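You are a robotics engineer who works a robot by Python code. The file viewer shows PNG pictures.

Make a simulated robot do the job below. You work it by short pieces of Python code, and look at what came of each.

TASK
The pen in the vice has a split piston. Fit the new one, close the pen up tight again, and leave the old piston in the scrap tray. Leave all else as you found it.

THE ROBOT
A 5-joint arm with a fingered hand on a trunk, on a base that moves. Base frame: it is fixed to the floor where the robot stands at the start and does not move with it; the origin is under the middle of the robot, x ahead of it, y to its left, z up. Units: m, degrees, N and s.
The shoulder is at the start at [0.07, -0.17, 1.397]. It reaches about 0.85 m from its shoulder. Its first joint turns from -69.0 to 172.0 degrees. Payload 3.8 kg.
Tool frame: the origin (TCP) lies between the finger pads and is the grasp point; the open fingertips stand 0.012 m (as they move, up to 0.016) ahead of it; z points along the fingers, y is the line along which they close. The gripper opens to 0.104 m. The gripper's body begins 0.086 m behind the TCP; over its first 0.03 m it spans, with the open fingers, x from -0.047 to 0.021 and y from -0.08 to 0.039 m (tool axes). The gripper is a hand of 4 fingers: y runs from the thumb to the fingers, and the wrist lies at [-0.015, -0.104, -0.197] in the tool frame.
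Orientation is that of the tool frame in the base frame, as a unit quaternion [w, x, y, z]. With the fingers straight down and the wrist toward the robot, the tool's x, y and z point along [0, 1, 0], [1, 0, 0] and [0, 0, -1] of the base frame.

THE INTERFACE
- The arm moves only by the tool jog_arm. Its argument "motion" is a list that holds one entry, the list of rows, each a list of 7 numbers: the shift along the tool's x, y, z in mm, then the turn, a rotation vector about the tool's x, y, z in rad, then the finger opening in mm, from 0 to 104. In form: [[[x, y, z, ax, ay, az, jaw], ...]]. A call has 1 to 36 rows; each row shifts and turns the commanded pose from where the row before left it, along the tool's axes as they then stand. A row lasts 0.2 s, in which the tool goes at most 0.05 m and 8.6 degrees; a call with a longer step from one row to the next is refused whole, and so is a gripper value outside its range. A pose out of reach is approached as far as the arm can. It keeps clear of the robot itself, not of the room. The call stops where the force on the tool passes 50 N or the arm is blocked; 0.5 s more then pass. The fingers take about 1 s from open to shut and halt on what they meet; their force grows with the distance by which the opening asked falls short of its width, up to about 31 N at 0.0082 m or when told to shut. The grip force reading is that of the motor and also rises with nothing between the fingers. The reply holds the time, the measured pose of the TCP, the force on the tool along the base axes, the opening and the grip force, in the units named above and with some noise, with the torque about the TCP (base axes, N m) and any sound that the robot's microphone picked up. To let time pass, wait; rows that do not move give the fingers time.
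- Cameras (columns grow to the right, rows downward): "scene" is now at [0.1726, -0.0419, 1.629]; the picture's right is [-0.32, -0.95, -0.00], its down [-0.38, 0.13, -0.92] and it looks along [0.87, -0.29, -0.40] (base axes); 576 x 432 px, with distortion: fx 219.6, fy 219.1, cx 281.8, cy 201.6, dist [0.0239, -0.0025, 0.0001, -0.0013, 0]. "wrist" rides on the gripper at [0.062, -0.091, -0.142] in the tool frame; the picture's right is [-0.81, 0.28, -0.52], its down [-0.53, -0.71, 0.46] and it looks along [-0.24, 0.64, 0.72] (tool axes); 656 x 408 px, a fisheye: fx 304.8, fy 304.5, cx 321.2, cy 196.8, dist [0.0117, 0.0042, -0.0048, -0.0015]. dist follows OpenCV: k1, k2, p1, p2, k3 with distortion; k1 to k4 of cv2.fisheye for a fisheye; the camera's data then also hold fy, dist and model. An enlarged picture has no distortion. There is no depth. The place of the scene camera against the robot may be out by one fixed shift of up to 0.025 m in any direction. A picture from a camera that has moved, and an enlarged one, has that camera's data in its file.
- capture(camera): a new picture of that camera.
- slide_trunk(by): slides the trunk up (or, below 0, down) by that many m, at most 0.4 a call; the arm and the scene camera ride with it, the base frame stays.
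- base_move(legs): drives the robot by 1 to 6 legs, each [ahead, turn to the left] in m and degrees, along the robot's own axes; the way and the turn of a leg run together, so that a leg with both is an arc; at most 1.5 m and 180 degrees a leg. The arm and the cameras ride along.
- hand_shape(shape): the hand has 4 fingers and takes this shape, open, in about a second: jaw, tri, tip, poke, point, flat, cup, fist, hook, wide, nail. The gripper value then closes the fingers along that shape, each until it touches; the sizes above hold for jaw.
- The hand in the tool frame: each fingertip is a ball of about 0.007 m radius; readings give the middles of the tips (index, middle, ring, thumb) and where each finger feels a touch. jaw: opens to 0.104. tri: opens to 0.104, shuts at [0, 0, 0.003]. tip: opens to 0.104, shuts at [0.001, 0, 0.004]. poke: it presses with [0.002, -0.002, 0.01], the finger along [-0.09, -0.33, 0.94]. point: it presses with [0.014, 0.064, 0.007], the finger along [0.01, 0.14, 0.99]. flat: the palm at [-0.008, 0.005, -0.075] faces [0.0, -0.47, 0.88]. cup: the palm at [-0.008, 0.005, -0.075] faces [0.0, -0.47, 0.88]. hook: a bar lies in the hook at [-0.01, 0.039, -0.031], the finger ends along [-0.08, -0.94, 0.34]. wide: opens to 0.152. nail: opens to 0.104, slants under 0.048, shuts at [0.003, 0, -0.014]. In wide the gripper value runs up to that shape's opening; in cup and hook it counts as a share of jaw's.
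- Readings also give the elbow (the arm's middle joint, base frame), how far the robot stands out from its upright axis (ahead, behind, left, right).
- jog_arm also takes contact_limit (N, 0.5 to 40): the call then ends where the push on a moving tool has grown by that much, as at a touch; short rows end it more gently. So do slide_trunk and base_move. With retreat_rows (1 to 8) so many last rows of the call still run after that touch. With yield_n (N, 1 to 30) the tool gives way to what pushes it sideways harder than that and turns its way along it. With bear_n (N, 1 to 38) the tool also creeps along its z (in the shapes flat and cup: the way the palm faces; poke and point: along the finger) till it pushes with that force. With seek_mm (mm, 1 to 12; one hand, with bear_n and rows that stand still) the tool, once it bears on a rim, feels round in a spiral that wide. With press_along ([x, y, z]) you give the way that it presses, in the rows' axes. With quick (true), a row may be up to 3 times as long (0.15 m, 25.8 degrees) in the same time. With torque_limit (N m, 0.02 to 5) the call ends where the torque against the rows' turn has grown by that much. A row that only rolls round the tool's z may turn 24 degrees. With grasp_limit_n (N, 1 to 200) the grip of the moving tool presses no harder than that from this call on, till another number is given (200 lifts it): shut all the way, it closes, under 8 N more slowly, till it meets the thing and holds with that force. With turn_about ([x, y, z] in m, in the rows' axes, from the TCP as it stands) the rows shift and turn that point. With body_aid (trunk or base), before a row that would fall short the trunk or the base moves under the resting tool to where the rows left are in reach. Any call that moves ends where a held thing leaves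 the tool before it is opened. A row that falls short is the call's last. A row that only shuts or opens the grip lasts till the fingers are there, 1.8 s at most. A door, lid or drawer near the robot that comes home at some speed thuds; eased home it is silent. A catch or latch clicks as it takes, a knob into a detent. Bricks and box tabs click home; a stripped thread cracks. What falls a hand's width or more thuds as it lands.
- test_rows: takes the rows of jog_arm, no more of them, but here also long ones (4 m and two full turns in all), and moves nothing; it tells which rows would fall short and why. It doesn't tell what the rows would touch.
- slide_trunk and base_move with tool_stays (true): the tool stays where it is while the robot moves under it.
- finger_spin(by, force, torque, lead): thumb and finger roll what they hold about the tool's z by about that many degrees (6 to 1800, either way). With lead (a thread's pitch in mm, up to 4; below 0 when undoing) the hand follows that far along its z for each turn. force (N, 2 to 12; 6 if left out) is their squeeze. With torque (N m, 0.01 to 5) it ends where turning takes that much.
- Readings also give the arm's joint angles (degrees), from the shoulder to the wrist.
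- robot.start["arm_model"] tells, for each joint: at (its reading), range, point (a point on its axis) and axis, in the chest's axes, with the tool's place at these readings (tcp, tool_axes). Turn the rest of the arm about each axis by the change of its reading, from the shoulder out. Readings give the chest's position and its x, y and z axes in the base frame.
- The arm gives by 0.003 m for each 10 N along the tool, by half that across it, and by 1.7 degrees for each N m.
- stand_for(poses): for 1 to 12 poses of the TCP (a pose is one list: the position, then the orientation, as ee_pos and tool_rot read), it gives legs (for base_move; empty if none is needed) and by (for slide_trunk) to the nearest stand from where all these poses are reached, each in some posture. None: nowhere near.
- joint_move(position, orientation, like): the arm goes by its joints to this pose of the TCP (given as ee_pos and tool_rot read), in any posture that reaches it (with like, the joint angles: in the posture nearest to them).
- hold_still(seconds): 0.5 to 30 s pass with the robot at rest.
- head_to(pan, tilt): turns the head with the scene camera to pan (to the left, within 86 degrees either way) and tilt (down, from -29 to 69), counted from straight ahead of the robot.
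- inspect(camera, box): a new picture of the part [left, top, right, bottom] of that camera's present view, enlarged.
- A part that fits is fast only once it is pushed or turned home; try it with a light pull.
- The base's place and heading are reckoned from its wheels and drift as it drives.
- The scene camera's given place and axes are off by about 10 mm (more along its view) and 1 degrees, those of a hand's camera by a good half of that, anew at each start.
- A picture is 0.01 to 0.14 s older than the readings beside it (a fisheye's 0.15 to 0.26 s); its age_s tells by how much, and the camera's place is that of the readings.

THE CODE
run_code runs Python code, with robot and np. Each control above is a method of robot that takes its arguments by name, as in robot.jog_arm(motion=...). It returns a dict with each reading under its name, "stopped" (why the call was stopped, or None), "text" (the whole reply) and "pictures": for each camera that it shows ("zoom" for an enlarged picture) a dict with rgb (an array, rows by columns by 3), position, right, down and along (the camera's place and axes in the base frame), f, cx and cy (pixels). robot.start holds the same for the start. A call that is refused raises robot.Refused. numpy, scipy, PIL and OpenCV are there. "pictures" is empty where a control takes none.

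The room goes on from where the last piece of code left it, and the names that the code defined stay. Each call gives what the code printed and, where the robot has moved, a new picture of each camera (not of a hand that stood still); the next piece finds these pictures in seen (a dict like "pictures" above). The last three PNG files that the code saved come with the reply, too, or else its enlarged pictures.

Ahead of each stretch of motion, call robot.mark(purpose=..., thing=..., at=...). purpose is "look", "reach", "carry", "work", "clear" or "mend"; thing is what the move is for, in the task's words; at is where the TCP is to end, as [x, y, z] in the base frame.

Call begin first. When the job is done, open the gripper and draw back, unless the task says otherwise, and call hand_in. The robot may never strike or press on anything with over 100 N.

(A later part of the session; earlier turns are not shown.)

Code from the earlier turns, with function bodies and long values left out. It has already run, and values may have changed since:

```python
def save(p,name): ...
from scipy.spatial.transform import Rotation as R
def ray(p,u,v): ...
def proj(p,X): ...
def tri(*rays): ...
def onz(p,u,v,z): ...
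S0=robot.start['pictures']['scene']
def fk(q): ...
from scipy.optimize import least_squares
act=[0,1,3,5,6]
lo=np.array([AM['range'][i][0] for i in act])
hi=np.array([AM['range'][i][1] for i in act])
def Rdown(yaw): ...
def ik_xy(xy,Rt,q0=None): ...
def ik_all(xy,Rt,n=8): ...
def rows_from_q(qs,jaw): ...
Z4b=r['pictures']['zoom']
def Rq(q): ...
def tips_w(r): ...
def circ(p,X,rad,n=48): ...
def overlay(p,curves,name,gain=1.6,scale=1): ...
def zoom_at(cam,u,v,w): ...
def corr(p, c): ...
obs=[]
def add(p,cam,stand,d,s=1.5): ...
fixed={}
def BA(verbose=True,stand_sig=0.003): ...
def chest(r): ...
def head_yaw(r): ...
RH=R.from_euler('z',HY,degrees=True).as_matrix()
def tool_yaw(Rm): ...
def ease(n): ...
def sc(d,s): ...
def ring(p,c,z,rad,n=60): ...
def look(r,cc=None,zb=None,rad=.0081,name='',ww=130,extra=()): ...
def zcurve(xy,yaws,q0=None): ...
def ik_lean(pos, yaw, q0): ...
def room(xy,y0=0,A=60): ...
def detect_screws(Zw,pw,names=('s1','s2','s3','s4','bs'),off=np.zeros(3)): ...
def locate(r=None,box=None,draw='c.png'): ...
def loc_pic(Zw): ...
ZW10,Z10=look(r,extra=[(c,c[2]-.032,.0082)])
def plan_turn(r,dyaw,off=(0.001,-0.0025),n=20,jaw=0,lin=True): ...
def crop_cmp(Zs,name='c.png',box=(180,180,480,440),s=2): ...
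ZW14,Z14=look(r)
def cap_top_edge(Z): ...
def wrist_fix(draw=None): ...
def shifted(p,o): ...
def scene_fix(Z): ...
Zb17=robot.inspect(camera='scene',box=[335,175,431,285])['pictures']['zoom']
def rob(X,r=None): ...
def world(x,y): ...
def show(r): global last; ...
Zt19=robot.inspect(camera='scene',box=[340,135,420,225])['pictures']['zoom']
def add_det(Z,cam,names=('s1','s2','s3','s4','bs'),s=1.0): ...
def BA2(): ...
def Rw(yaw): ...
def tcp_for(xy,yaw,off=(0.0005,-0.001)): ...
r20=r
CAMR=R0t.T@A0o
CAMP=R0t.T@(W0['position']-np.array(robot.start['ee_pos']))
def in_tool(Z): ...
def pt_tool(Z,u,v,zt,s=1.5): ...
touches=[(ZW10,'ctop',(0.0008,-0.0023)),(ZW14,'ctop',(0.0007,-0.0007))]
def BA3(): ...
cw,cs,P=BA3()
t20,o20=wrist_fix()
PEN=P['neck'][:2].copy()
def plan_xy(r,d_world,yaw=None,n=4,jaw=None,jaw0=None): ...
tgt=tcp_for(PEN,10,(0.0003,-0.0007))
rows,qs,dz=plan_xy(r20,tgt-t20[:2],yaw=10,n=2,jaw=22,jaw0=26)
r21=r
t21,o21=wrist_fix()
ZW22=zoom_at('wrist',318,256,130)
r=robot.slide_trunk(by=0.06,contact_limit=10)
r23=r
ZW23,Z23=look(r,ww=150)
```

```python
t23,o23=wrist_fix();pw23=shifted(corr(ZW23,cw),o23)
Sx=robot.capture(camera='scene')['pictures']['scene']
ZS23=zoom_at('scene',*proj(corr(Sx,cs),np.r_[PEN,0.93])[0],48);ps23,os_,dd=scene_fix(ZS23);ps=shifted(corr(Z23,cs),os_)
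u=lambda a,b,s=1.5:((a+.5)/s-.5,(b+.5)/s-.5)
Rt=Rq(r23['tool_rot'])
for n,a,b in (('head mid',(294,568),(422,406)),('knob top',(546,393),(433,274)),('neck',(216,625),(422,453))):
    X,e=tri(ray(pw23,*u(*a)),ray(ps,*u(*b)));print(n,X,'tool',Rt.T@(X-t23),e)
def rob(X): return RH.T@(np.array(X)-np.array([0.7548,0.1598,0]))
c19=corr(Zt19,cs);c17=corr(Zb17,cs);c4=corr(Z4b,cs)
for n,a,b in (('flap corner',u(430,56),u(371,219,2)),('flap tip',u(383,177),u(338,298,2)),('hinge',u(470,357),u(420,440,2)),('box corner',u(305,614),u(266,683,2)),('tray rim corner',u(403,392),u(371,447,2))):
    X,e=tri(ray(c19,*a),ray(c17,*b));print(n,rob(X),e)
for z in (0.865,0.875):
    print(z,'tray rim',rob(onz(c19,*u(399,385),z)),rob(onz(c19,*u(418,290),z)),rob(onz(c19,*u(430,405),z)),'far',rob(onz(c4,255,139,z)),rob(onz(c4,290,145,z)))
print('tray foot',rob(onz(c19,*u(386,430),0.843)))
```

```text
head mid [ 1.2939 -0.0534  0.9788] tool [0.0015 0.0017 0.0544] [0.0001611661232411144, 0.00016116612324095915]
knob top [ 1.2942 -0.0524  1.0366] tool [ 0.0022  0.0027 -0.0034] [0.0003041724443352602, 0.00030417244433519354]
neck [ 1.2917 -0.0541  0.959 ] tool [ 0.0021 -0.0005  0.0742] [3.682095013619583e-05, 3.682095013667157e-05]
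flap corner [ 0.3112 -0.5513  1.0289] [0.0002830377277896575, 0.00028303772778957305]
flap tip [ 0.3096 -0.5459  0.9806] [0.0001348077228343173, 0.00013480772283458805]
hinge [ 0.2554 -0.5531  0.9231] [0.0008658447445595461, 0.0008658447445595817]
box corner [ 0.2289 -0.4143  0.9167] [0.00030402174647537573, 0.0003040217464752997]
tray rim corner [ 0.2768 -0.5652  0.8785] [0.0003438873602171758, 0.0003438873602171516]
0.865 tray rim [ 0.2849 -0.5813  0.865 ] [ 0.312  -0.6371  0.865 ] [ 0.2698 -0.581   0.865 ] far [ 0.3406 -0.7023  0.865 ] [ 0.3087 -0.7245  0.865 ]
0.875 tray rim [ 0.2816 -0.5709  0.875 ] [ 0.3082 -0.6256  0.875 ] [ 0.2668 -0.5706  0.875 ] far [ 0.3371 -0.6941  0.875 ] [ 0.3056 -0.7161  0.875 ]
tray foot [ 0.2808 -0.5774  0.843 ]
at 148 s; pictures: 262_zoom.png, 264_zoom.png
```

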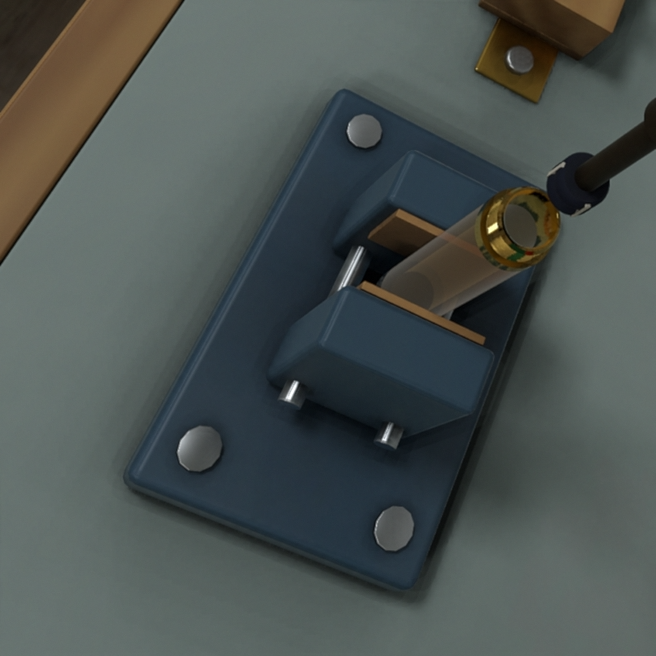

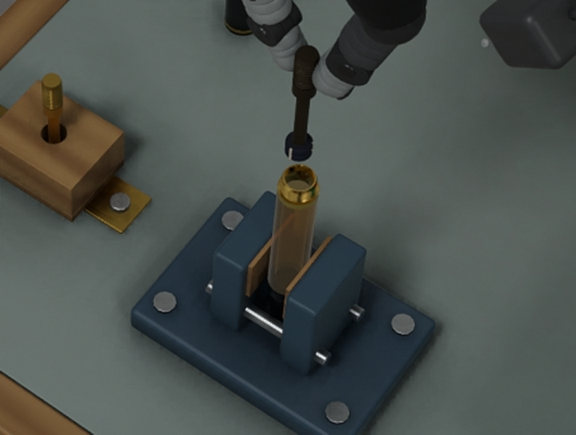

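```python
ex=np.array([-0.984,-0.177,0]);nb=np.array([0.177,-0.984,0])
H0=np.array([0.255,-0.553,0.92]);TL=np.array([0.247,-0.572,1.125])
lid=[H0+ex*a+(TL-H0)*b for a in np.linspace(0,.2,21) for b in np.linspace(0,1,21)]
flap=[H0+(np.array([0.313,-0.548,0.92])-H0)*a+np.array([0,-.006,.125])*b for a in np.linspace(0,1,7) for b in np.linspace(0,1,13)]
OBST=np.array(lid+flap)
def seg_d(a,b,Pts):
    d=b-a;t=np.clip((Pts-a)@d/(d@d+1e-12),0,1);return np.linalg.norm(Pts-a-np.outer(t,d),axis=1).min()
def clear(q,cz,O=None):
    O=OBST if O is None else O
    p,Rm,pts=fk(q);h=np.array([0,0,cz]);T=lambda v:p+Rm@np.array(v)+h
    pts=[x+h for x in pts]
    return dict(upper=seg_d(pts[1],pts[3],O)-.07,fore=min(seg_d(pts[3],pts[4],O),seg_d(pts[4],pts[5],O),seg_d(pts[3],pts[5],O))-.052,
      wrist=seg_d(pts[5],T([-.015,-.05,-.125]),O)-.055,palm=seg_d(T([-.012,-.03,-.11]),T([-.012,.02,-.07]),O)-.04,
      cam=seg_d(T([.068,-.10,-.155]),T([.04,-.085,-.18]),O)-.03,fing=seg_d(T([0,0,.055]),T([0,-.02,-.06]),O)-.025)
q23=np.array(r23['joint angles'])
for xy in ([0.30,-0.675],[0.285,-0.66],[0.30,-0.655]):
  for yaw in (-10,0,10,20,30):
    q,z,e=ik_xy(np.array(xy),Rdown(yaw),q23)
    if e<1e-3: print(xy,yaw,np.round(q[act]),round(z,3),{k:round(v,3) for k,v in clear(q,0.91-z).items()})
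    else: print(xy,yaw,'no')
```

```text
[0.3, -0.675] -10 [-53.  85.  61.  23.  93.] -0.432 {'upper': np.float64(0.13), 'fore': np.float64(0.0), 'wrist': np.float64(0.035), 'palm': np.float64(0.08), 'cam': np.float64(-0.012), 'fing': np.float64(0.092)}
[0.3, -0.675] 0 [-53.  87.  56.  34.  87.] -0.414 {'upper': np.float64(0.119), 'fore': np.float64(0.007), 'wrist': np.float64(0.053), 'palm': np.float64(0.086), 'cam': np.float64(0.002), 'fing': np.float64(0.095)}
[0.3, -0.675] 10 [-54.  89.  52.  44.  81.] -0.391 {'upper': np.float64(0.104), 'fore': np.float64(0.01), 'wrist': np.float64(0.072), 'palm': np.float64(0.091), 'cam': np.float64(0.018), 'fing': np.float64(0.098)}
[0.3, -0.675] 20 [-54.  91.  47.  55.  75.] -0.364 {'upper': np.float64(0.088), 'fore': np.float64(0.01), 'wrist': np.float64(0.086), 'palm': np.float64(0.089), 'cam': np.float64(0.036), 'fing': np.float64(0.102)}
[0.3, -0.675] 30 [-55.  95.  41.  67.  70.] -0.33 {'upper': np.float64(0.068), 'fore': np.float64(0.004), 'wrist': np.float64(0.094), 'palm': np.float64(0.085), 'cam': np.float64(0.056), 'fing': np.float64(0.105)}
[0.285, -0.66] -10 [-53.  82.  64.  20.  90.] -0.453 {'upper': np.float64(0.142), 'fore': np.float64(-0.009), 'wrist': np.float64(0.018), 'palm': np.float64(0.063), 'cam': np.float64(-0.028), 'fing': np.float64(0.074)}
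[0.285, -0.66] 0 [-53.  84.  60.  31.  84.] -0.438 {'upper': np.float64(0.132), 'fore': np.float64(0.0), 'wrist': np.float64(0.036), 'palm': np.float64(0.068), 'cam': np.float64(-0.016), 'fing': np.float64(0.078)}
[0.285, -0.66] 10 [-54.  86.  55.  41.  78.] -0.418 {'upper': np.float64(0.12), 'fore': np.float64(0.007), 'wrist': np.float64(0.054), 'palm': np.float64(0.074), 'cam': np.float64(0.0), 'fing': np.float64(0.081)}
[0.285, -0.66] 20 [-55.  89.  51.  51.  72.] -0.394 {'upper': np.float64(0.106), 'fore': np.float64(0.011), 'wrist': np.float64(0.069), 'palm': np.float64(0.073), 'cam': np.float64(0.018), 'fing': np.float64(0.085)}
[0.285, -0.66] 30 [-56.  92.  46.  61.  67.] -0.367 {'upper': np.float64(0.09), 'fore': np.float64(0.011), 'wrist': np.float64(0.077), 'palm': np.float64(0.069), 'cam': np.float64(0.038), 'fing': np.float64(0.088)}
[0.3, -0.655] -10 [-53.  84.  65.  19.  92.] -0.447 {'upper': np.float64(0.141), 'fore': np.float64(-0.01), 'wrist': np.float64(0.015), 'palm': np.float64(0.061), 'cam': np.float64(-0.025), 'fing': np.float64(0.073)}
[0.3, -0.655] 0 [-53.  85.  61.  29.  85.] -0.432 {'upper': np.float64(0.131), 'fore': np.float64(-0.0), 'wrist': np.float64(0.034), 'palm': np.float64(0.066), 'cam': np.float64(-0.018), 'fing': np.float64(0.076)}
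[0.3, -0.655] 10 [-54.  87.  57.  39.  79.] -0.413 {'upper': np.float64(0.12), 'fore': np.float64(0.007), 'wrist': np.float64(0.052), 'palm': np.float64(0.072), 'cam': np.float64(-0.002), 'fing': np.float64(0.079)}
[0.3, -0.655] 20 [-55.  90.  53.  49.  74.] -0.39 {'upper': np.float64(0.106), 'fore': np.float64(0.011), 'wrist': np.float64(0.067), 'palm': np.float64(0.069), 'cam': np.float64(0.016), 'fing': np.float64(0.083)}
[0.3, -0.655] 30 [-56.  93.  48.  60.  68.] -0.363 {'upper': np.float64(0.09), 'fore': np.float64(0.011), 'wrist': np.float64(0.074), 'palm': np.float64(0.065), 'cam': np.float64(0.036), 'fing': np.float64(0.085)}
at 148 s; pictures: none, as the robot has not moved
```

```python
def skel_overlay(Sx,r,name):
    c0,A=chest(r);p,Rm,pts=fk(r['joint angles']);ps=corr(Sx,cs)
    Wp=[c0+A@x for x in pts];T=lambda v:c0+A@(p+Rm@np.array(v))
    cur=[circ(ps,Wp[3],.06),circ(ps,Wp[4],.01),circ(ps,Wp[5],.045),circ(ps,(Wp[3]+Wp[5])/2,.045),circ(ps,T([.068,-.10,-.155]),.03),circ(ps,T([-.015,-.05,-.125]),.05)]
    overlay(Sx,cur,name,scale=2)
Zarm=robot.inspect(camera='scene',box=[280,40,576,260])['pictures']['zoom'];skel_overlay(Zarm,r23,'a.png')
skel_overlay(S0,robot.start,'b.png')
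from scipy.optimize import minimize
TA=np.array([0.40,-0.917]);TB=np.array([-0.917,-0.40]);TC=np.array([0.282,-0.567])
def tray_ab(X): return (X[:2]-TC)@TA,(X[:2]-TC)@TB
def clear(q,cz,O=None):
    O=OBST if O is None else O
    p,Rm,pts=fk(q);h=np.array([0,0,cz]);T=lambda v:p+Rm@np.array(v)+h
    pts=[x+h for x in pts]
    return dict(upper=seg_d(pts[1],pts[3],O)-.07,fore=seg_d(pts[3],pts[5],O)-.05,
      wrist=seg_d(pts[5],T([-.015,-.05,-.125]),O)-.055,palm=seg_d(T([-.012,-.03,-.11]),T([-.012,.02,-.07]),O)-.04,
      cam=seg_d(T([.068,-.10,-.155]),T([.04,-.085,-.18]),O)-.03,fing=seg_d(T([0,0,.055]),T([0,-.02,-.06]),O)-.025)
for maxtilt in (1,15,30):
    def parts(x):
        q=q23.copy();q[act]=x[:5]*57;p,Rm,_=fk(q);tip=p+Rm[:,2]*.058;cz=0.85-tip[2]
        return q,p,Rm,tip,cz
    def cons(x):
        q,p,Rm,tip,cz=parts(x);a,b=tray_ab(tip);a2,b2=tray_ab(p)
        return np.r_[np.array(list(clear(q,cz).values()))-x[5],a-.025,.115-a,b-.022,.06-b,a2-.03,.105-a2,b2-.03,.055-b2,(-Rm[2,2]-np.cos(np.radians(maxtilt)))]
    q0=ik_xy(np.array([.29,-.67]),Rdown(20),q23)[0]
    s=minimize(lambda x:-x[5],np.r_[q0[act]/57,0],constraints=[dict(type='ineq',fun=cons)],bounds=list(zip(lo/57+.05,hi/57-.05))+[(-1,1)],method='SLSQP')
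    q,p,Rm,tip,cz=parts(s.x);print(maxtilt,np.round(q[act]),p,'zaxis',Rm[:,2],'yaw',round(tool_yaw(Rm)),'cz',round(cz,3),np.round(tray_ab(tip),3),np.round(tray_ab(p),3),{k:round(float(v),3) for k,v in clear(q,cz).items()})
```

```text
1 [-63.  93.  49.  67.  50.] [ 0.2493 -0.6296 -0.3884] zaxis [-0.0093 -0.0148 -0.9998] yaw 49 cz 1.296 [0.045 0.056] [0.044 0.055] {'upper': 0.106, 'fore': 0.016, 'wrist': 0.051, 'palm': 0.026, 'cam': 0.04, 'fing': 0.056}
15 [-63.  95.  50.  47.  72.] [ 0.2783 -0.6831 -0.3943] zaxis [-0.1347 -0.1305 -0.9823] yaw 23 cz 1.301 [0.109 0.06 ] [0.105 0.05 ] {'upper': 0.116, 'fore': 0.026, 'wrist': 0.077, 'palm': 0.086, 'cam': 0.029, 'fing': 0.101}
30 [-63.  95.  50.  47.  72.] [ 0.2783 -0.6831 -0.3943] zaxis [-0.1347 -0.1305 -0.9823] yaw 23 cz 1.301 [0.109 0.06 ] [0.105 0.05 ] {'upper': 0.116, 'fore': 0.026, 'wrist': 0.077, 'palm': 0.086, 'cam': 0.029, 'fing': 0.101}
at 148 s; pictures: a.png, b.png
```

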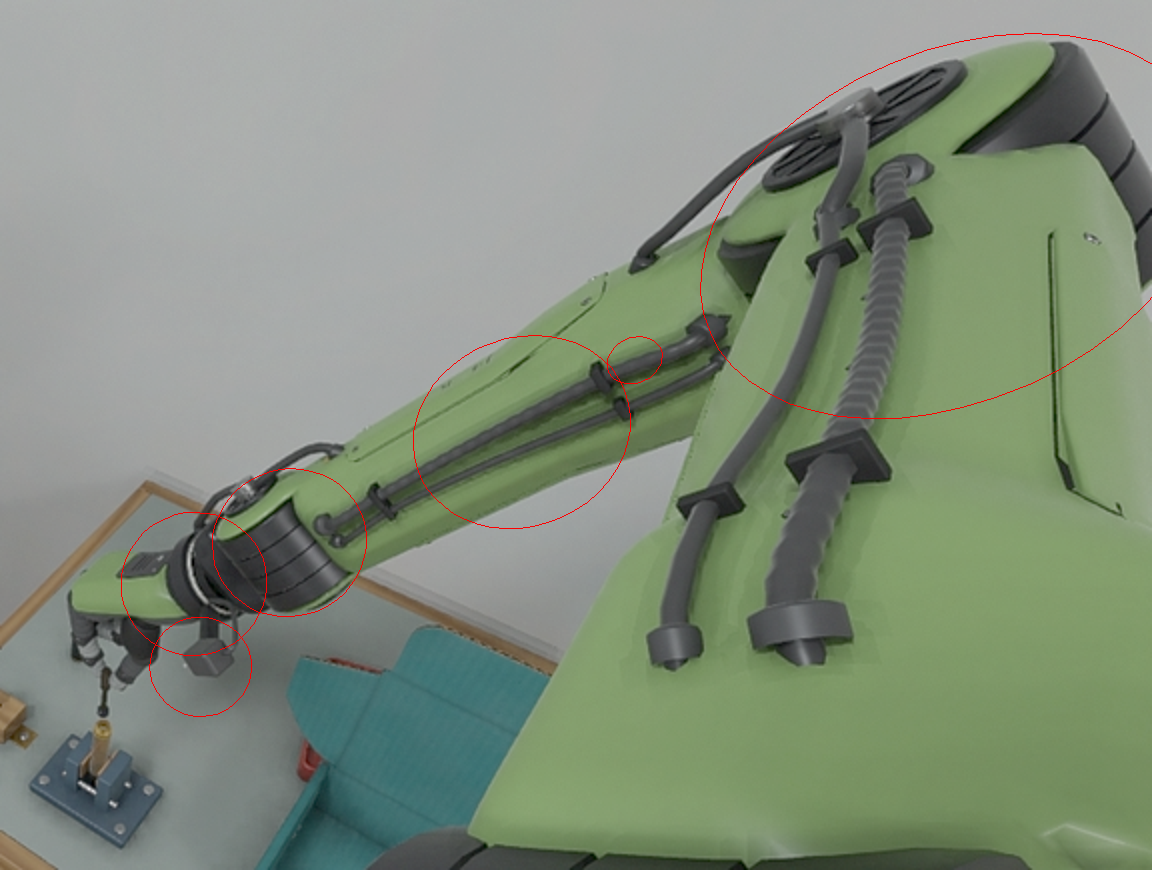

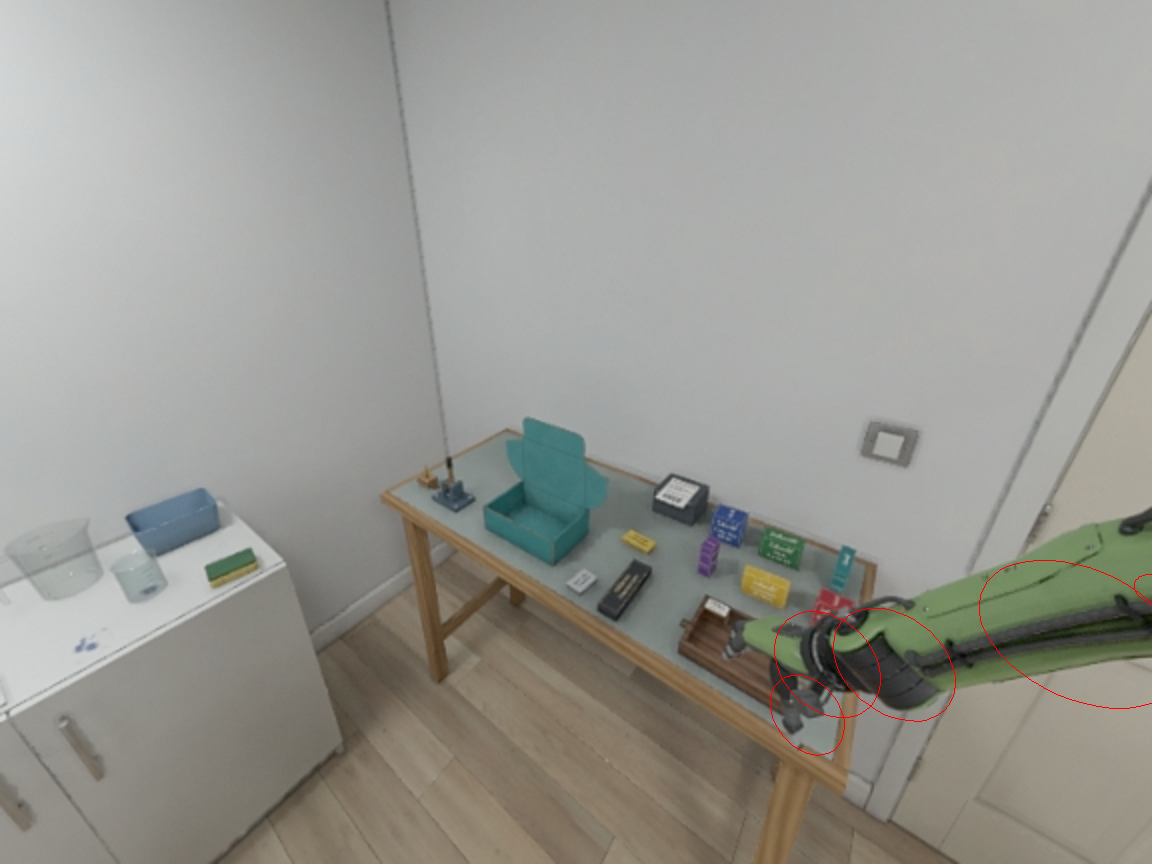

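```python
def plan_path(r,ctrl,yaw,n,jaw,jaw0=None,lean=(0,0,0)):
    # Bezier in the robot's x,y (model coordinates) from the present place through ctrl; lean: end tilt as a rotation vector in robot axes
    qm=np.array(r['joint angles'],float);p0,R0,_=fk(qm);y0=tool_yaw(R0)
    tilt=R.from_matrix(R0@Rdown(y0).T).as_rotvec()
    C=[p0[:2]]+[np.array(c_) for c_ in ctrl];qs=[qm];e=ease(n)
    for t in e[1:]:
        B=C
        while len(B)>1: B=[a*(1-t)+b*t for a,b in zip(B[:-1],B[1:])]
        Rt=R.from_rotvec(tilt*(1-t)+np.array(lean)*t).as_matrix()@Rdown(y0+(yaw-y0)*t)
        q,z,err=ik_xy(B[0],Rt,qs[-1]);assert err<2e-3,('unreachable',t,err);qs.append(q)
    j0=jaw if jaw0 is None else jaw0
    return rows_from_q(qs,[j0+(jaw-j0)*t for t in e[1:]]),qs
rows,qs=plan_path(r23,[[0.46,-0.62],[0.295,-0.672]],20,14,0)
cz=r23['chest position'][2]
for q in qs:
    cl=clear(q,cz);k=min(cl,key=cl.get);print(fk(q)[0]+[0,0,cz],k,round(cl[k],3))
print(np.abs(np.array(rows)[:,:3]).max(),robot.test_rows(motion=[rows])['text'])
X,e=tri(ray(c17,*u(640,154,2)),ray(corr(S0,cs),265,209));print('lid top',rob(X),e)
```

```text
[ 0.4044 -0.416   1.0338] wrist 0.112
[ 0.406  -0.4219  1.0337] wrist 0.109
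[ 0.4099 -0.4381  1.0338] wrist 0.099
[ 0.4145 -0.462   1.0356] wrist 0.088
[ 0.4178 -0.4909  1.0399] wrist 0.078
[ 0.4181 -0.522   1.0468] fing 0.074
[ 0.414  -0.553   1.0553] fing 0.067
[ 0.4049 -0.582   1.0639] fing 0.065
[ 0.3907 -0.6075  1.071 ] fing 0.066
[ 0.3725 -0.6288  1.0752] fing 0.069
[ 0.3518 -0.6454  1.0763] fing 0.074
[ 0.3309 -0.6576  1.0749] fing 0.081
[ 0.3126 -0.6658  1.0723] cam 0.085
[ 0.2998 -0.6705  1.07  ] cam 0.085
[ 0.295 -0.672  1.069] cam 0.084
30.52856850886318 every row is in reach
fingertips at the last pose, as now bent (base frame): [[1.304, -0.327, 1.065], [1.304, -0.341, 1.128], [1.314, -0.354, 1.135], [1.291, -0.34, 1.066]]
lid top [ 0.2366 -0.5832  1.1127] [0.00465855889135865, 0.004658558891358319]
at 148 s; pictures: scene, wrist
```

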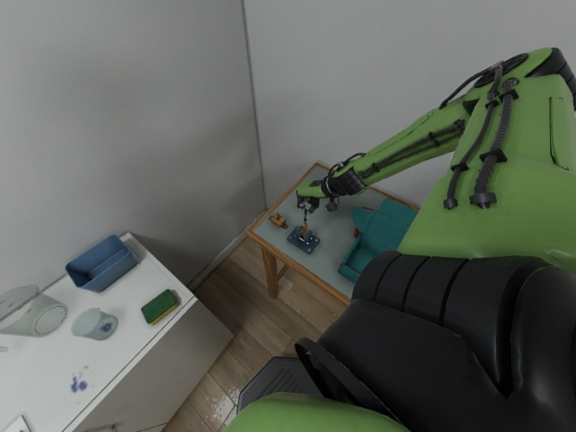

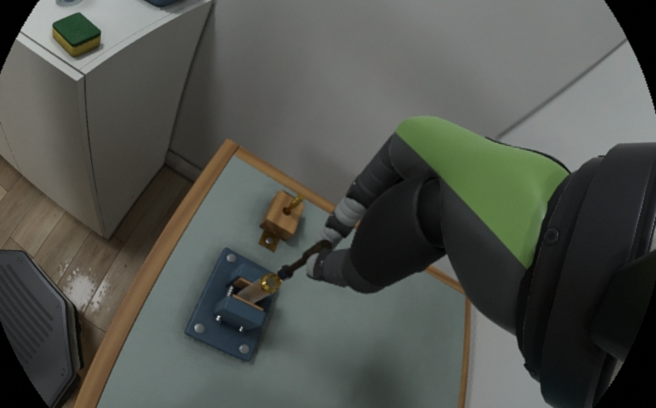

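```python
robot.mark(purpose='carry',thing='old piston to the scrap tray',at=[*world(0.295,-0.672),0.91])
r=robot.jog_arm(motion=[rows]); show(r); r24=r
W24=robot.capture(camera='wrist')['pictures']['wrist']
ZW24=robot.inspect(camera='wrist',box=[130,190,348,408])['pictures']['zoom'];overlay(ZW24,[],'a.png',scale=1.5)
```

```text
clock: 150.0
ee_pos: [1.3602, -0.2192, 1.0674]
tool_rot: [-0.001, 0.424, 0.906, 0.002]
force: [0.5, 0.4, -0.1]
wrist_torque: [-0.01, -0.03, -0.01]
finger_gap: 0.0
grasp_force: 10.0
fingertips: [[0.0021, 0.0046, 0.0047], [-0.0083, -0.0045, -0.0497], [-0.0251, -0.0066, -0.0583], [-0.0001, -0.0065, 0.0022]]
joint angles: [-52.3, 98.8, 0.0, 68.0, 0.0, 31.6, 86.5]
trunk travel left (down, up): [-0.896, 0.044]
chest position: [0.7563, 0.1625, 1.4427]
heard: thud
stopped in row 9: the held thing left the tool; the commanded pose is now the measured one
at 150 s; pictures: scene, wrist, a.png
```

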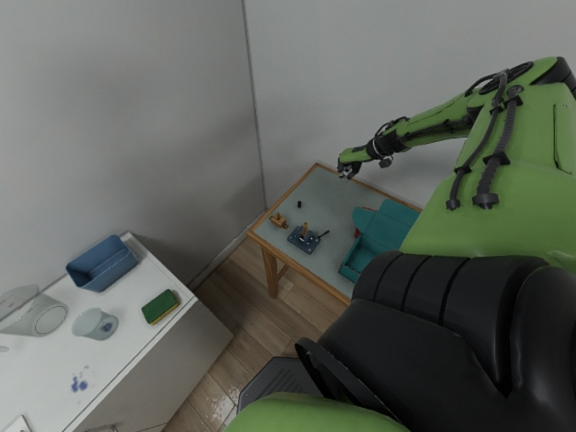

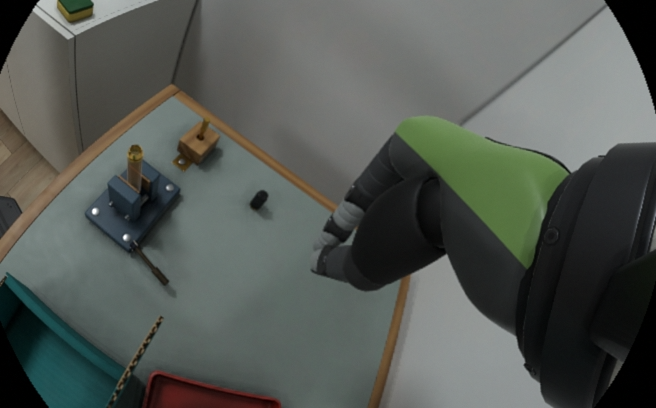

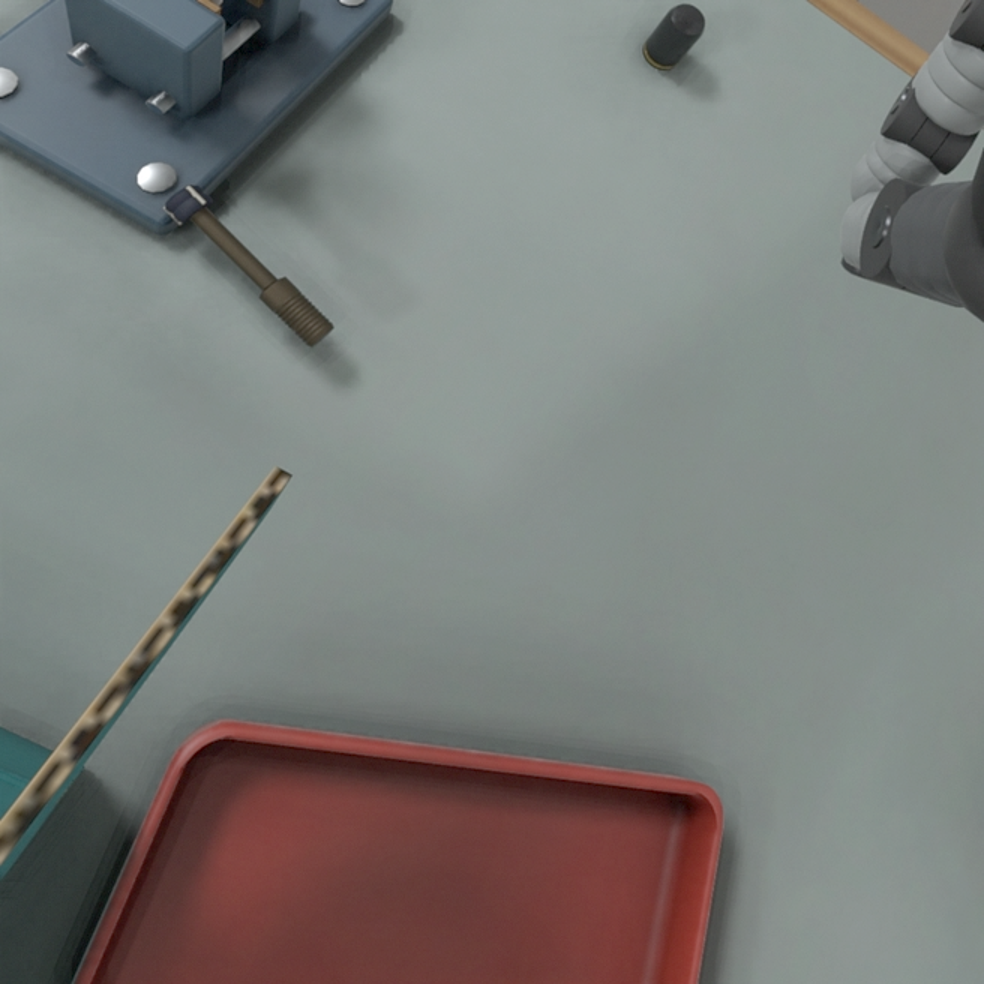

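```python
W24=robot.capture(camera='wrist')['pictures']['wrist']
ZW24b=zoom_at('wrist',140,255,100);pw=corr(ZW24b,cw);d=detect_screws(ZW24b,pw);print(d,{k:proj(pw,P[k]) for k in ('s3','s4')})
overlay(ZW24b,[proj(pw,P[k]) for k in ('s3','s4')],'a.png',scale=1.5)
ZS24=zoom_at('scene',310,234,50);ps24,os_,dd=scene_fix(ZS24);print(os_,dd)
overlay(ZS24,[],'b.png',scale=2)
```

```text
{'s2': array([106.3845,  97.069 ]), 's3': array([309.7672, 217.5691])} {'s3': array([[297.4027, 212.9983]]), 's4': array([[547.22  , -19.4091]])}
[ 0.0007  0.0005 -0.    ] ['s1', 's2', 's3', 's4', 'bs']
at 150 s; pictures: a.png, b.png
```

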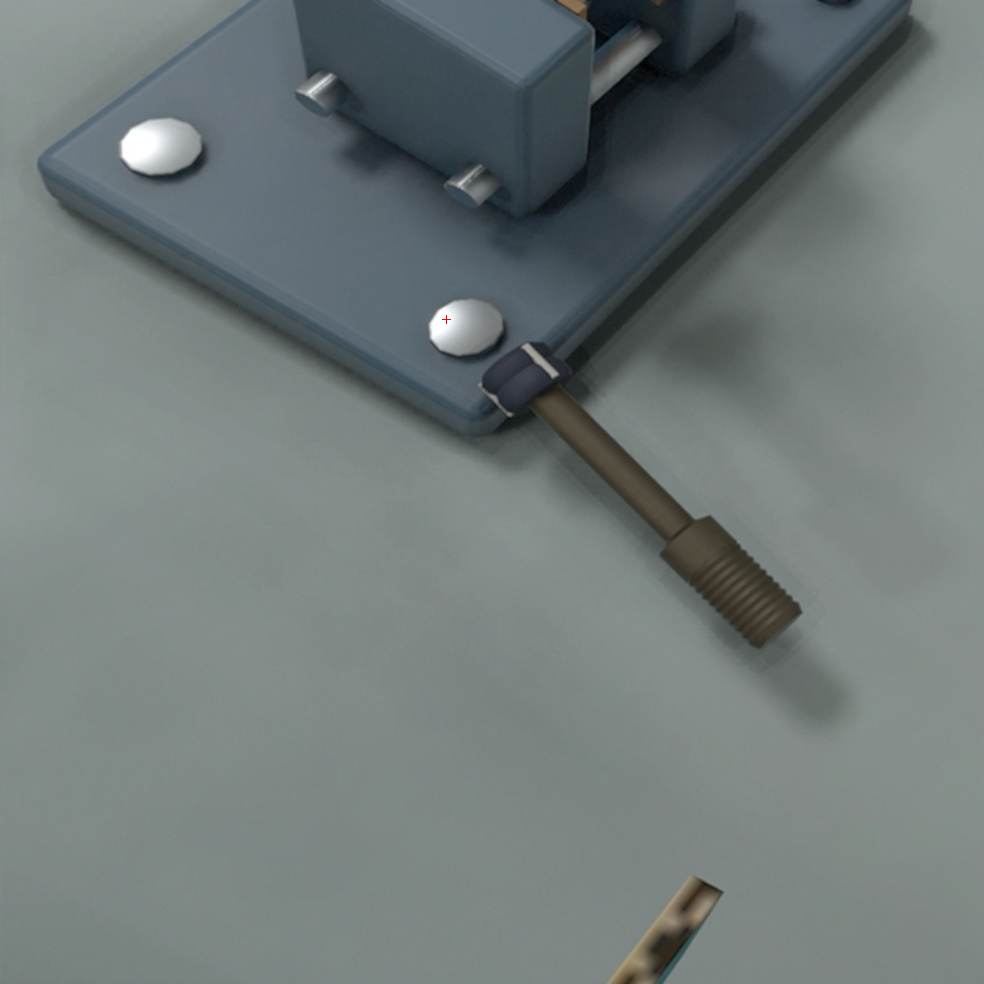

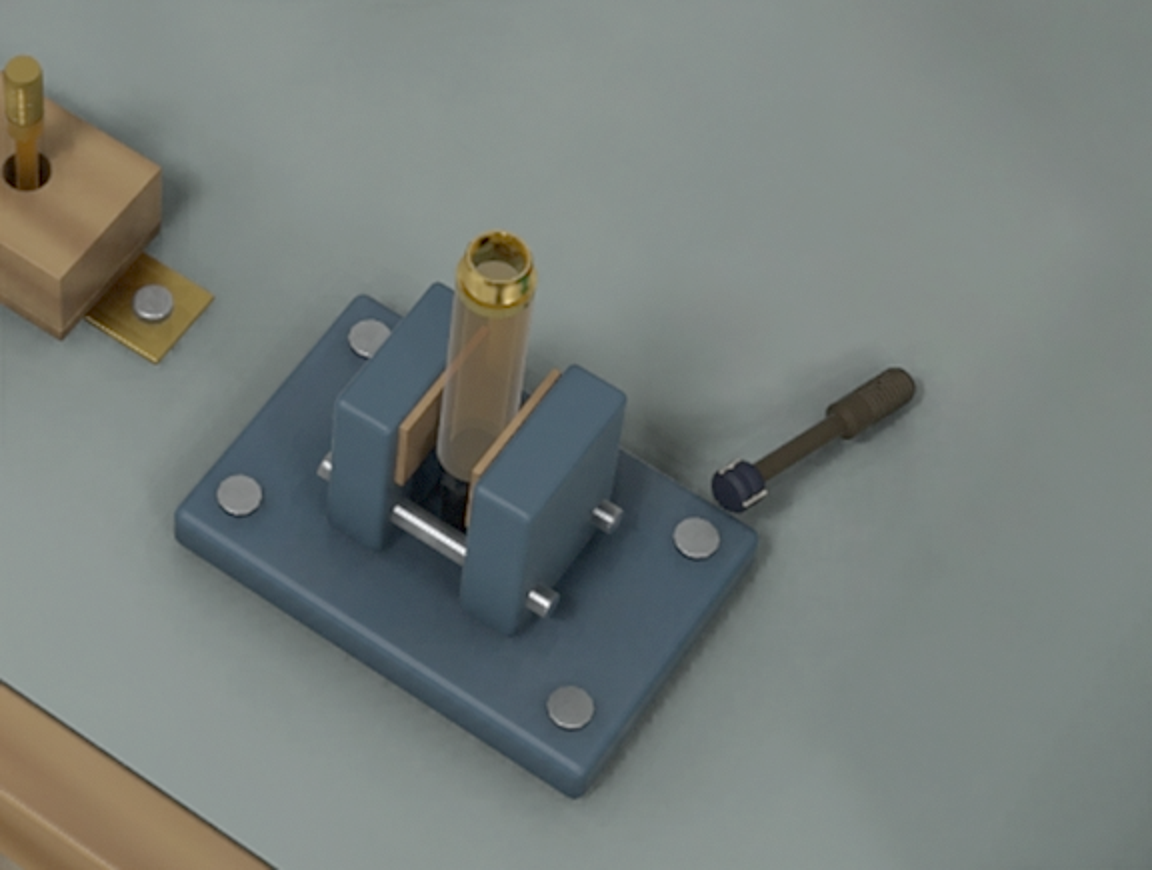

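```python
def fix_with(Z,cam,d,sig=.004):
    p=corr(Z,cw if cam=='w' else cs)
    def f(x): return np.concatenate([proj(shifted(p,x),P[k])[0]-v for k,v in d.items()]+[x/sig*2])
    s=least_squares(f,np.zeros(3),x_scale=.001);return shifted(p,s.x),s.x
pw24,o=fix_with(ZW24b,'w',d);print(o)
for n,a,b in (('head',(524,379),(739,485)),('knob end',(779,628),(899,385)),('knob start',(687,537),(843,421))):
    X,e=tri(ray(pw24,*u(*a)),ray(ps24,*u(*b,2)));print(n,X,rob(X),e)
r=robot.hold_still(seconds=1.0);show(r);r25=r
ZW25=zoom_at('wrist',140,255,100);overlay(ZW25,[],'a.png',scale=1.5)
ZS25=zoom_at('scene',310,234,50);overlay(ZS25,[],'b.png',scale=2)
```

```text
[-0.002   0.0018  0.0002]
head [ 1.2764 -0.1135  0.8625] [ 0.3646 -0.4625  0.8625] [0.0009649666799550325, 0.0009649666799552705]
knob end [ 1.2994 -0.1644  0.8463] [ 0.3647 -0.5183  0.8463] [0.000632613243798647, 0.0006326132437982375]
knob start [ 1.2906 -0.1455  0.8531] [ 0.3644 -0.4975  0.8531] [0.00026610083811949765, 0.0002661008381197095]
clock: 151.2
ee_pos: [1.3607, -0.2193, 1.0668]
tool_rot: [0.0, 0.424, 0.906, 0.003]
force: [0.5, 0.7, -0.8]
mean force: [-0.05, -0.17, -0.05]
wrist_torque: [-0.01, 0.0, 0.02]
finger_gap: 0.0
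grasp_force: 11.7
fingertips: [[0.0045, -0.0055, -0.0005], [-0.0079, -0.0024, -0.0583], [-0.025, -0.0042, -0.0654], [-0.0044, 0.0053, -0.0009]]
joint angles: [-52.2, 98.8, 0.0, 68.1, 0.0, 31.5, 86.5]
trunk travel left (down, up): [-0.896, 0.044]
chest position: [0.7551, 0.1601, 1.4413]
at 151 s; pictures: scene, wrist, a.png, b.png
```

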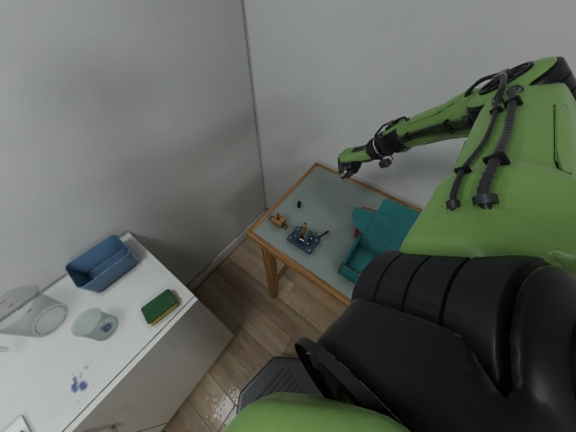

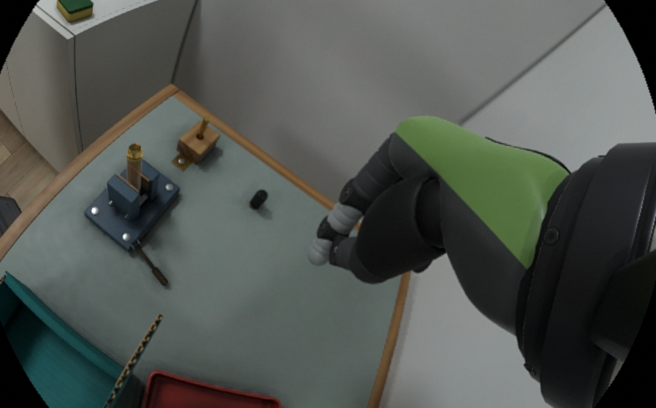

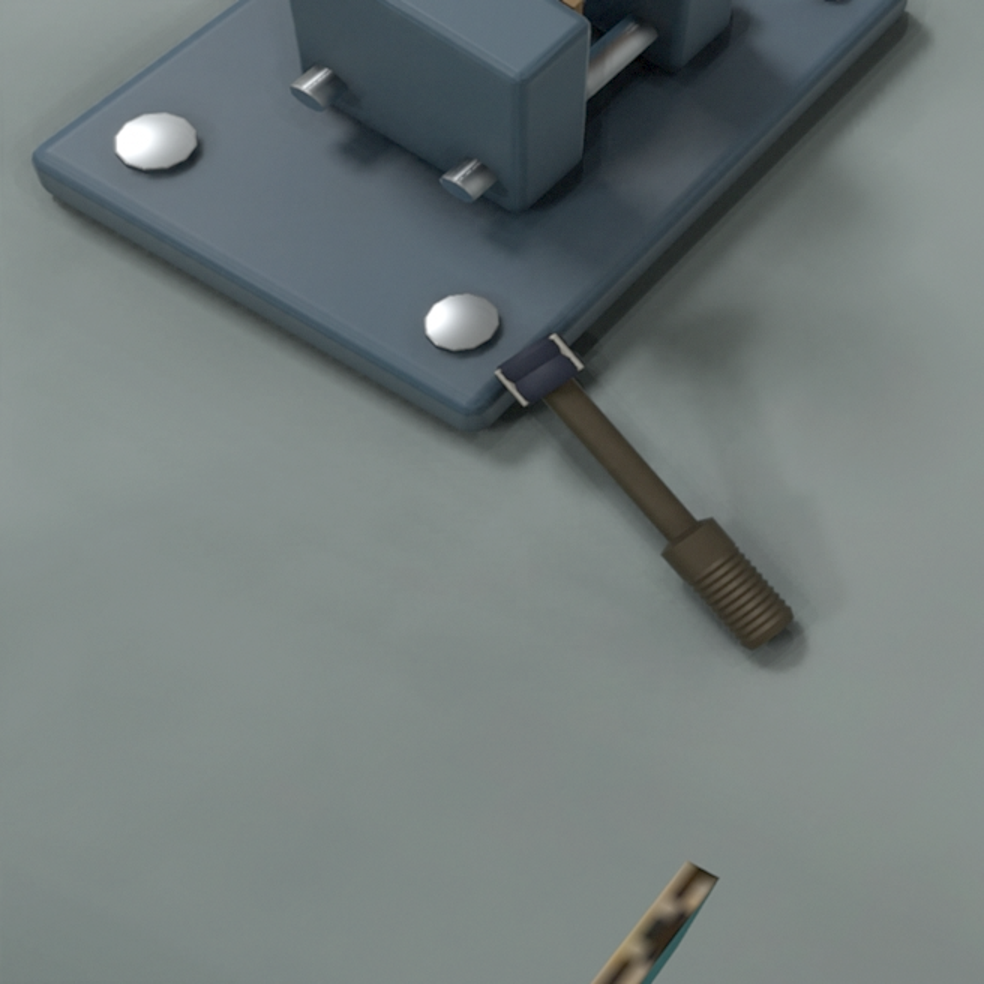

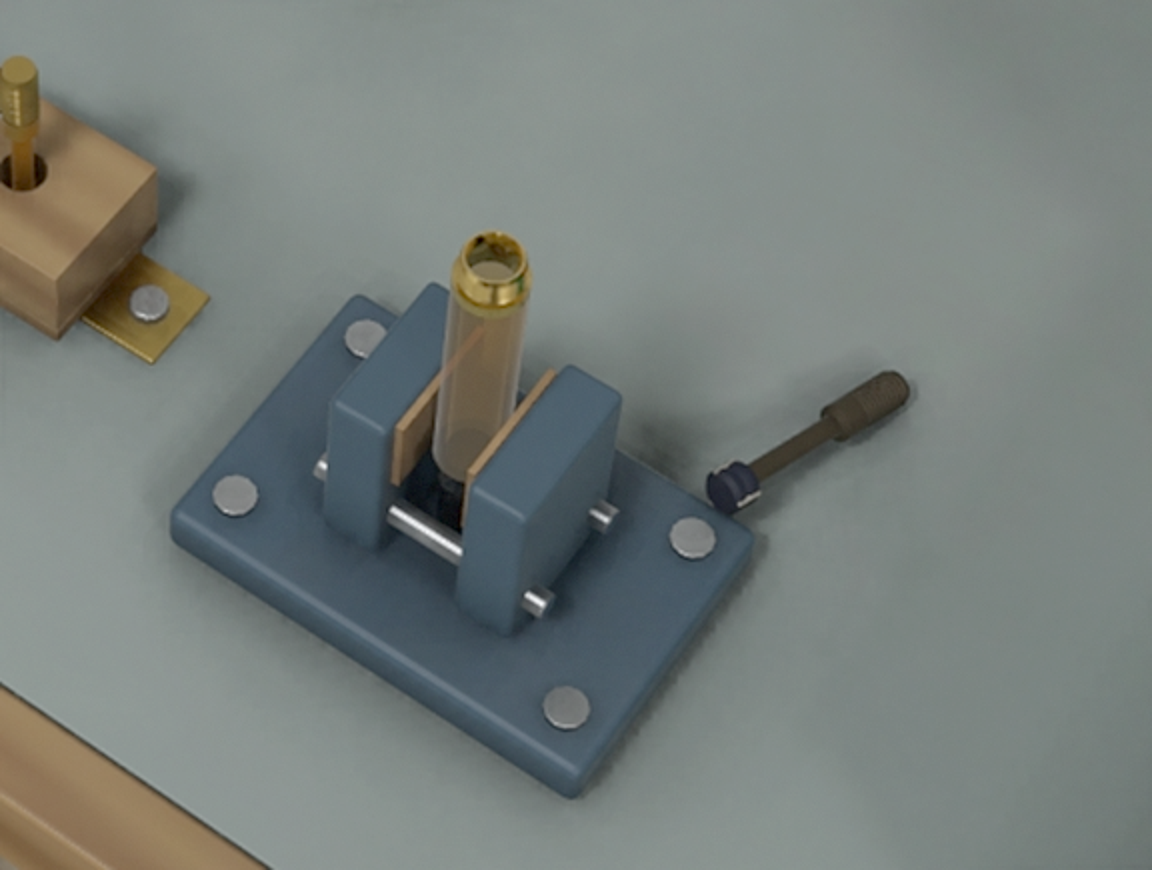

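```python
d=detect_screws(ZW25,corr(ZW25,cw));pw25,o=fix_with(ZW25,'w',d);ps25,os_,dd=scene_fix(ZS25);print(o,os_)
OLD={}
for n,a,b in (('head',(540,370),(733,486)),('knob end',(772,630),(894,388)),('knob start',(686,535),(838,424))):
    X,e=tri(ray(pw25,*u(*a)),ray(ps25,*u(*b,2)));OLD[n]=X;print(n,X,rob(X),e,rob(onz(pw25,*u(*a),0.847)))
W25=robot.capture(camera='wrist')['pictures']['wrist'];pW=shifted(corr(W25,cw),o)
Zt=robot.inspect(camera='wrist',box=[90,290,300,408])['pictures']['zoom'];overlay(Zt,[],'a.png',scale=1.5)
print('flap corner',rob(tri(ray(pw25,*u(703,870)),ray(c19,*u(430,56)))[0]))
pz=shifted(corr(ZW24,cw),np.array([-.002,.0018,0]))
for z in (0.865,0.875): print(z,[rob(onz(pz,*u(*a),z))[:2] for a in ((190,722),(725,785),(75,984),(697,984))])
PENR=rob(np.r_[PEN,0])
vice=[np.r_[PENR[:2],z] for z in np.arange(.86,.961,.01)]
for yaw in (-20,-10,0,10,20):
    q,z,e=ik_xy(np.array([0.366,-0.50]),Rdown(yaw),q23)
    print(yaw,np.round(q[act]),round(z,3),{k:round(float(v),3) for k,v in clear(q,0.84-z).items()},'pen',round(min(clear(q,0.84-z,np.array(vice)).values()),3))
```

```text
[-0.0019  0.0006 -0.0004] [ 0.0006 -0.0004 -0.0001]
head [ 1.2786 -0.1134  0.86  ] [ 0.3666 -0.4633  0.86  ] [2.554175969893772e-05, 2.5541759698394082e-05] [ 0.3694 -0.4598  0.847 ]
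knob end [ 1.2992 -0.1647  0.8447] [ 0.3645 -0.5185  0.8447] [0.00020286428197026856, 0.00020286428197020345] [ 0.3642 -0.5187  0.847 ]
knob start [ 1.291  -0.1457  0.8512] [ 0.3648 -0.4978  0.8512] [0.000328137520735205, 0.00032813752073549703] [ 0.366 -0.497  0.847]
flap corner [ 0.3107 -0.549   1.0304]
0.865 [array([ 0.2797, -0.5711]), array([ 0.3456, -0.7044]), array([ 0.2369, -0.592 ]), array([ 0.3067, -0.7251])]
0.875 [array([ 0.28  , -0.5707]), array([ 0.344 , -0.7002]), array([ 0.2384, -0.591 ]), array([ 0.3061, -0.7203])]
-20 [-55.  93. 102. -24. 110.] -0.444 {'upper': 0.101, 'fore': 0.029, 'wrist': -0.002, 'palm': 0.013, 'cam': 0.09, 'fing': 0.043} pen 0.065
-10 [-54.  91.  98. -14.  99.] -0.447 {'upper': 0.097, 'fore': 0.011, 'wrist': -0.011, 'palm': 0.008, 'cam': 0.079, 'fing': 0.039} pen 0.063
0 [-53.  90.  95.  -5.  90.] -0.447 {'upper': 0.096, 'fore': -0.007, 'wrist': -0.02, 'palm': 0.004, 'cam': 0.065, 'fing': 0.037} pen 0.059
10 [-53.  92.  91.   5.  84.] -0.442 {'upper': 0.095, 'fore': -0.025, 'wrist': -0.03, 'palm': 0.001, 'cam': 0.05, 'fing': 0.034} pen 0.055
20 [-54.  94.  88.  14.  78.] -0.435 {'upper': 0.094, 'fore': -0.042, 'wrist': -0.048, 'palm': 0.0, 'cam': 0.035, 'fing': 0.032} pen 0.051
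at 151 s; pictures: a.png
```

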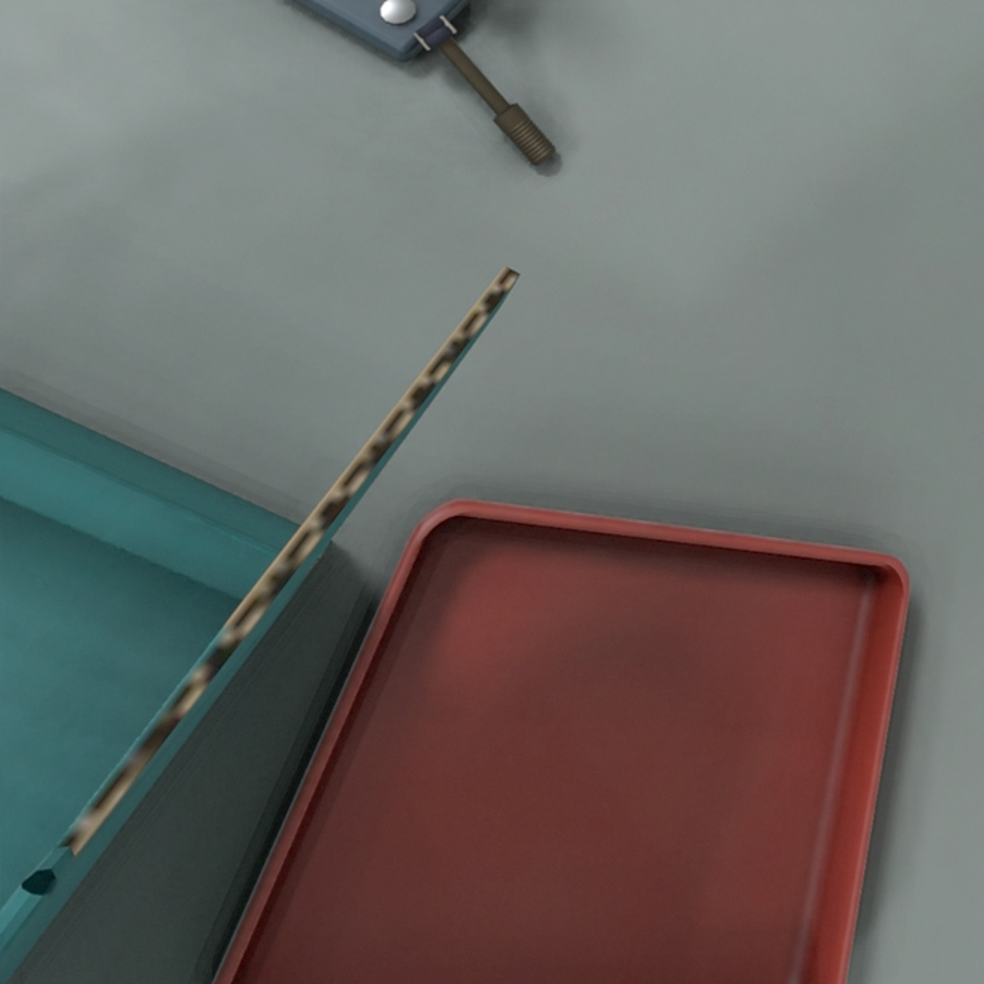

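```python
TL=np.array([0.247,-0.578,1.118])
lid=[H0+ex*a+(TL-H0)*b for a in np.linspace(0,.2,21) for b in np.linspace(0,1,21)]
flap=[H0+(np.array([0.312,-0.546,0.92])-H0)*a+np.array([0,-.006,.115])*b for a in np.linspace(0,1,7) for b in np.linspace(0,1,13)]
boxwall=[np.array([0.255,-0.553,0.92])*(1-a)+np.array([0.229,-0.414,0.917])*a for a in np.linspace(0,1,15)]
OBST=np.array(lid+flap+boxwall)
vx=np.array([0.984,0.177,0]);vy=np.array([-0.177,0.984,0]);PC=np.r_[PENR[:2],0]
VICE=np.array([PC+[0,0,z]+.008*np.array([np.cos(t),np.sin(t),0]) for z in np.arange(.9,.961,.01) for t in np.arange(0,6.2,.8)]+
   [PC+vx*a+vy*b+[0,0,z] for a in(-.025,-.01,.01,.025) for b in(-.02,0,.02) for z in(.87,.89,.908)])
ALL=np.r_[OBST,VICE]
def clear(q,cz,O=None):
    O=ALL if O is None else O
    p,Rm,pts=fk(q);h=np.array([0,0,cz]);T=lambda v:p+Rm@np.array(v)+h
    pts=[x+h for x in pts]
    return dict(upper=seg_d(pts[1],pts[3],O)-.07,fore=seg_d(pts[3],pts[5],O)-.044,
      wrist=seg_d(pts[5],T([-.015,-.06,-.138]),O)-.046,palm=min(seg_d(T([x,-.04,-.11]),T([x,.025,-.085]),O)-.025 for x in(-.024,0)),
      cam=seg_d(T([.068,-.10,-.155]),T([.04,-.085,-.18]),O)-.022,
      index=min(seg_d(T([0,.018,.003]),T([0.004,.045,-.04]),O),seg_d(T([0.004,.045,-.04]),T([0.005,.03,-.085]),O))-.012,
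      thumb=min(seg_d(T([0,-.018,.003]),T([0,-.04,-.03]),O)-.012,seg_d(T([0,-.04,-.04]),T([0,-.04,-.09]),O)-.022),
      curl=seg_d(T([-.03,-.005,-.05]),T([-.03,.035,-.05]),O)-.017)
G=np.array([0.3648,-0.5005,0.850])
for yaw in (-35,-30,-25,-20,-15,-10,0):
  s_=''
  for lean in (-10,0,10,20,30):
    Rt=Rdown(yaw)@R.from_euler('y',-lean,degrees=True).as_matrix()
    tcp=G-Rt[:,2]*.0035
    q,z,e=ik_xy(tcp[:2],Rt,q23)
    if e>1e-3: s_+='   %3d: ----       '%lean;continue
    cl=clear(q,tcp[2]-z);k=min(cl,key=cl.get);s_+='   %3d: %.3f %-5s'%(lean,cl[k],k)
  print(yaw,s_)
print((Rdown(0)@R.from_euler('y',-20,degrees=True).as_matrix())[:,2])
```

```text
-35    -10: 0.002 palm      0: 0.020 palm     10: ----           20: ----           30: ----       
-30    -10: 0.000 palm      0: 0.019 palm     10: ----           20: ----           30: ----       
-25    -10: -0.005 wrist     0: 0.015 wrist    10: ----           20: ----           30: ----       
-20    -10: -0.011 wrist     0: 0.010 wrist    10: 0.033 wrist    20: ----           30: ----       
-15    -10: -0.018 wrist     0: 0.005 wrist    10: 0.028 wrist    20: 0.020 palm     30: ----       
-10    -10: -0.024 wrist     0: -0.000 wrist    10: 0.023 wrist    20: 0.019 palm     30: ----       
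0    -10: -0.037 wrist     0: -0.011 wrist    10: 0.013 wrist    20: 0.016 palm     30: 0.002 palm 
[ 0.     -0.342  -0.9397]
at 151 s; pictures: none, as the robot has not moved
```

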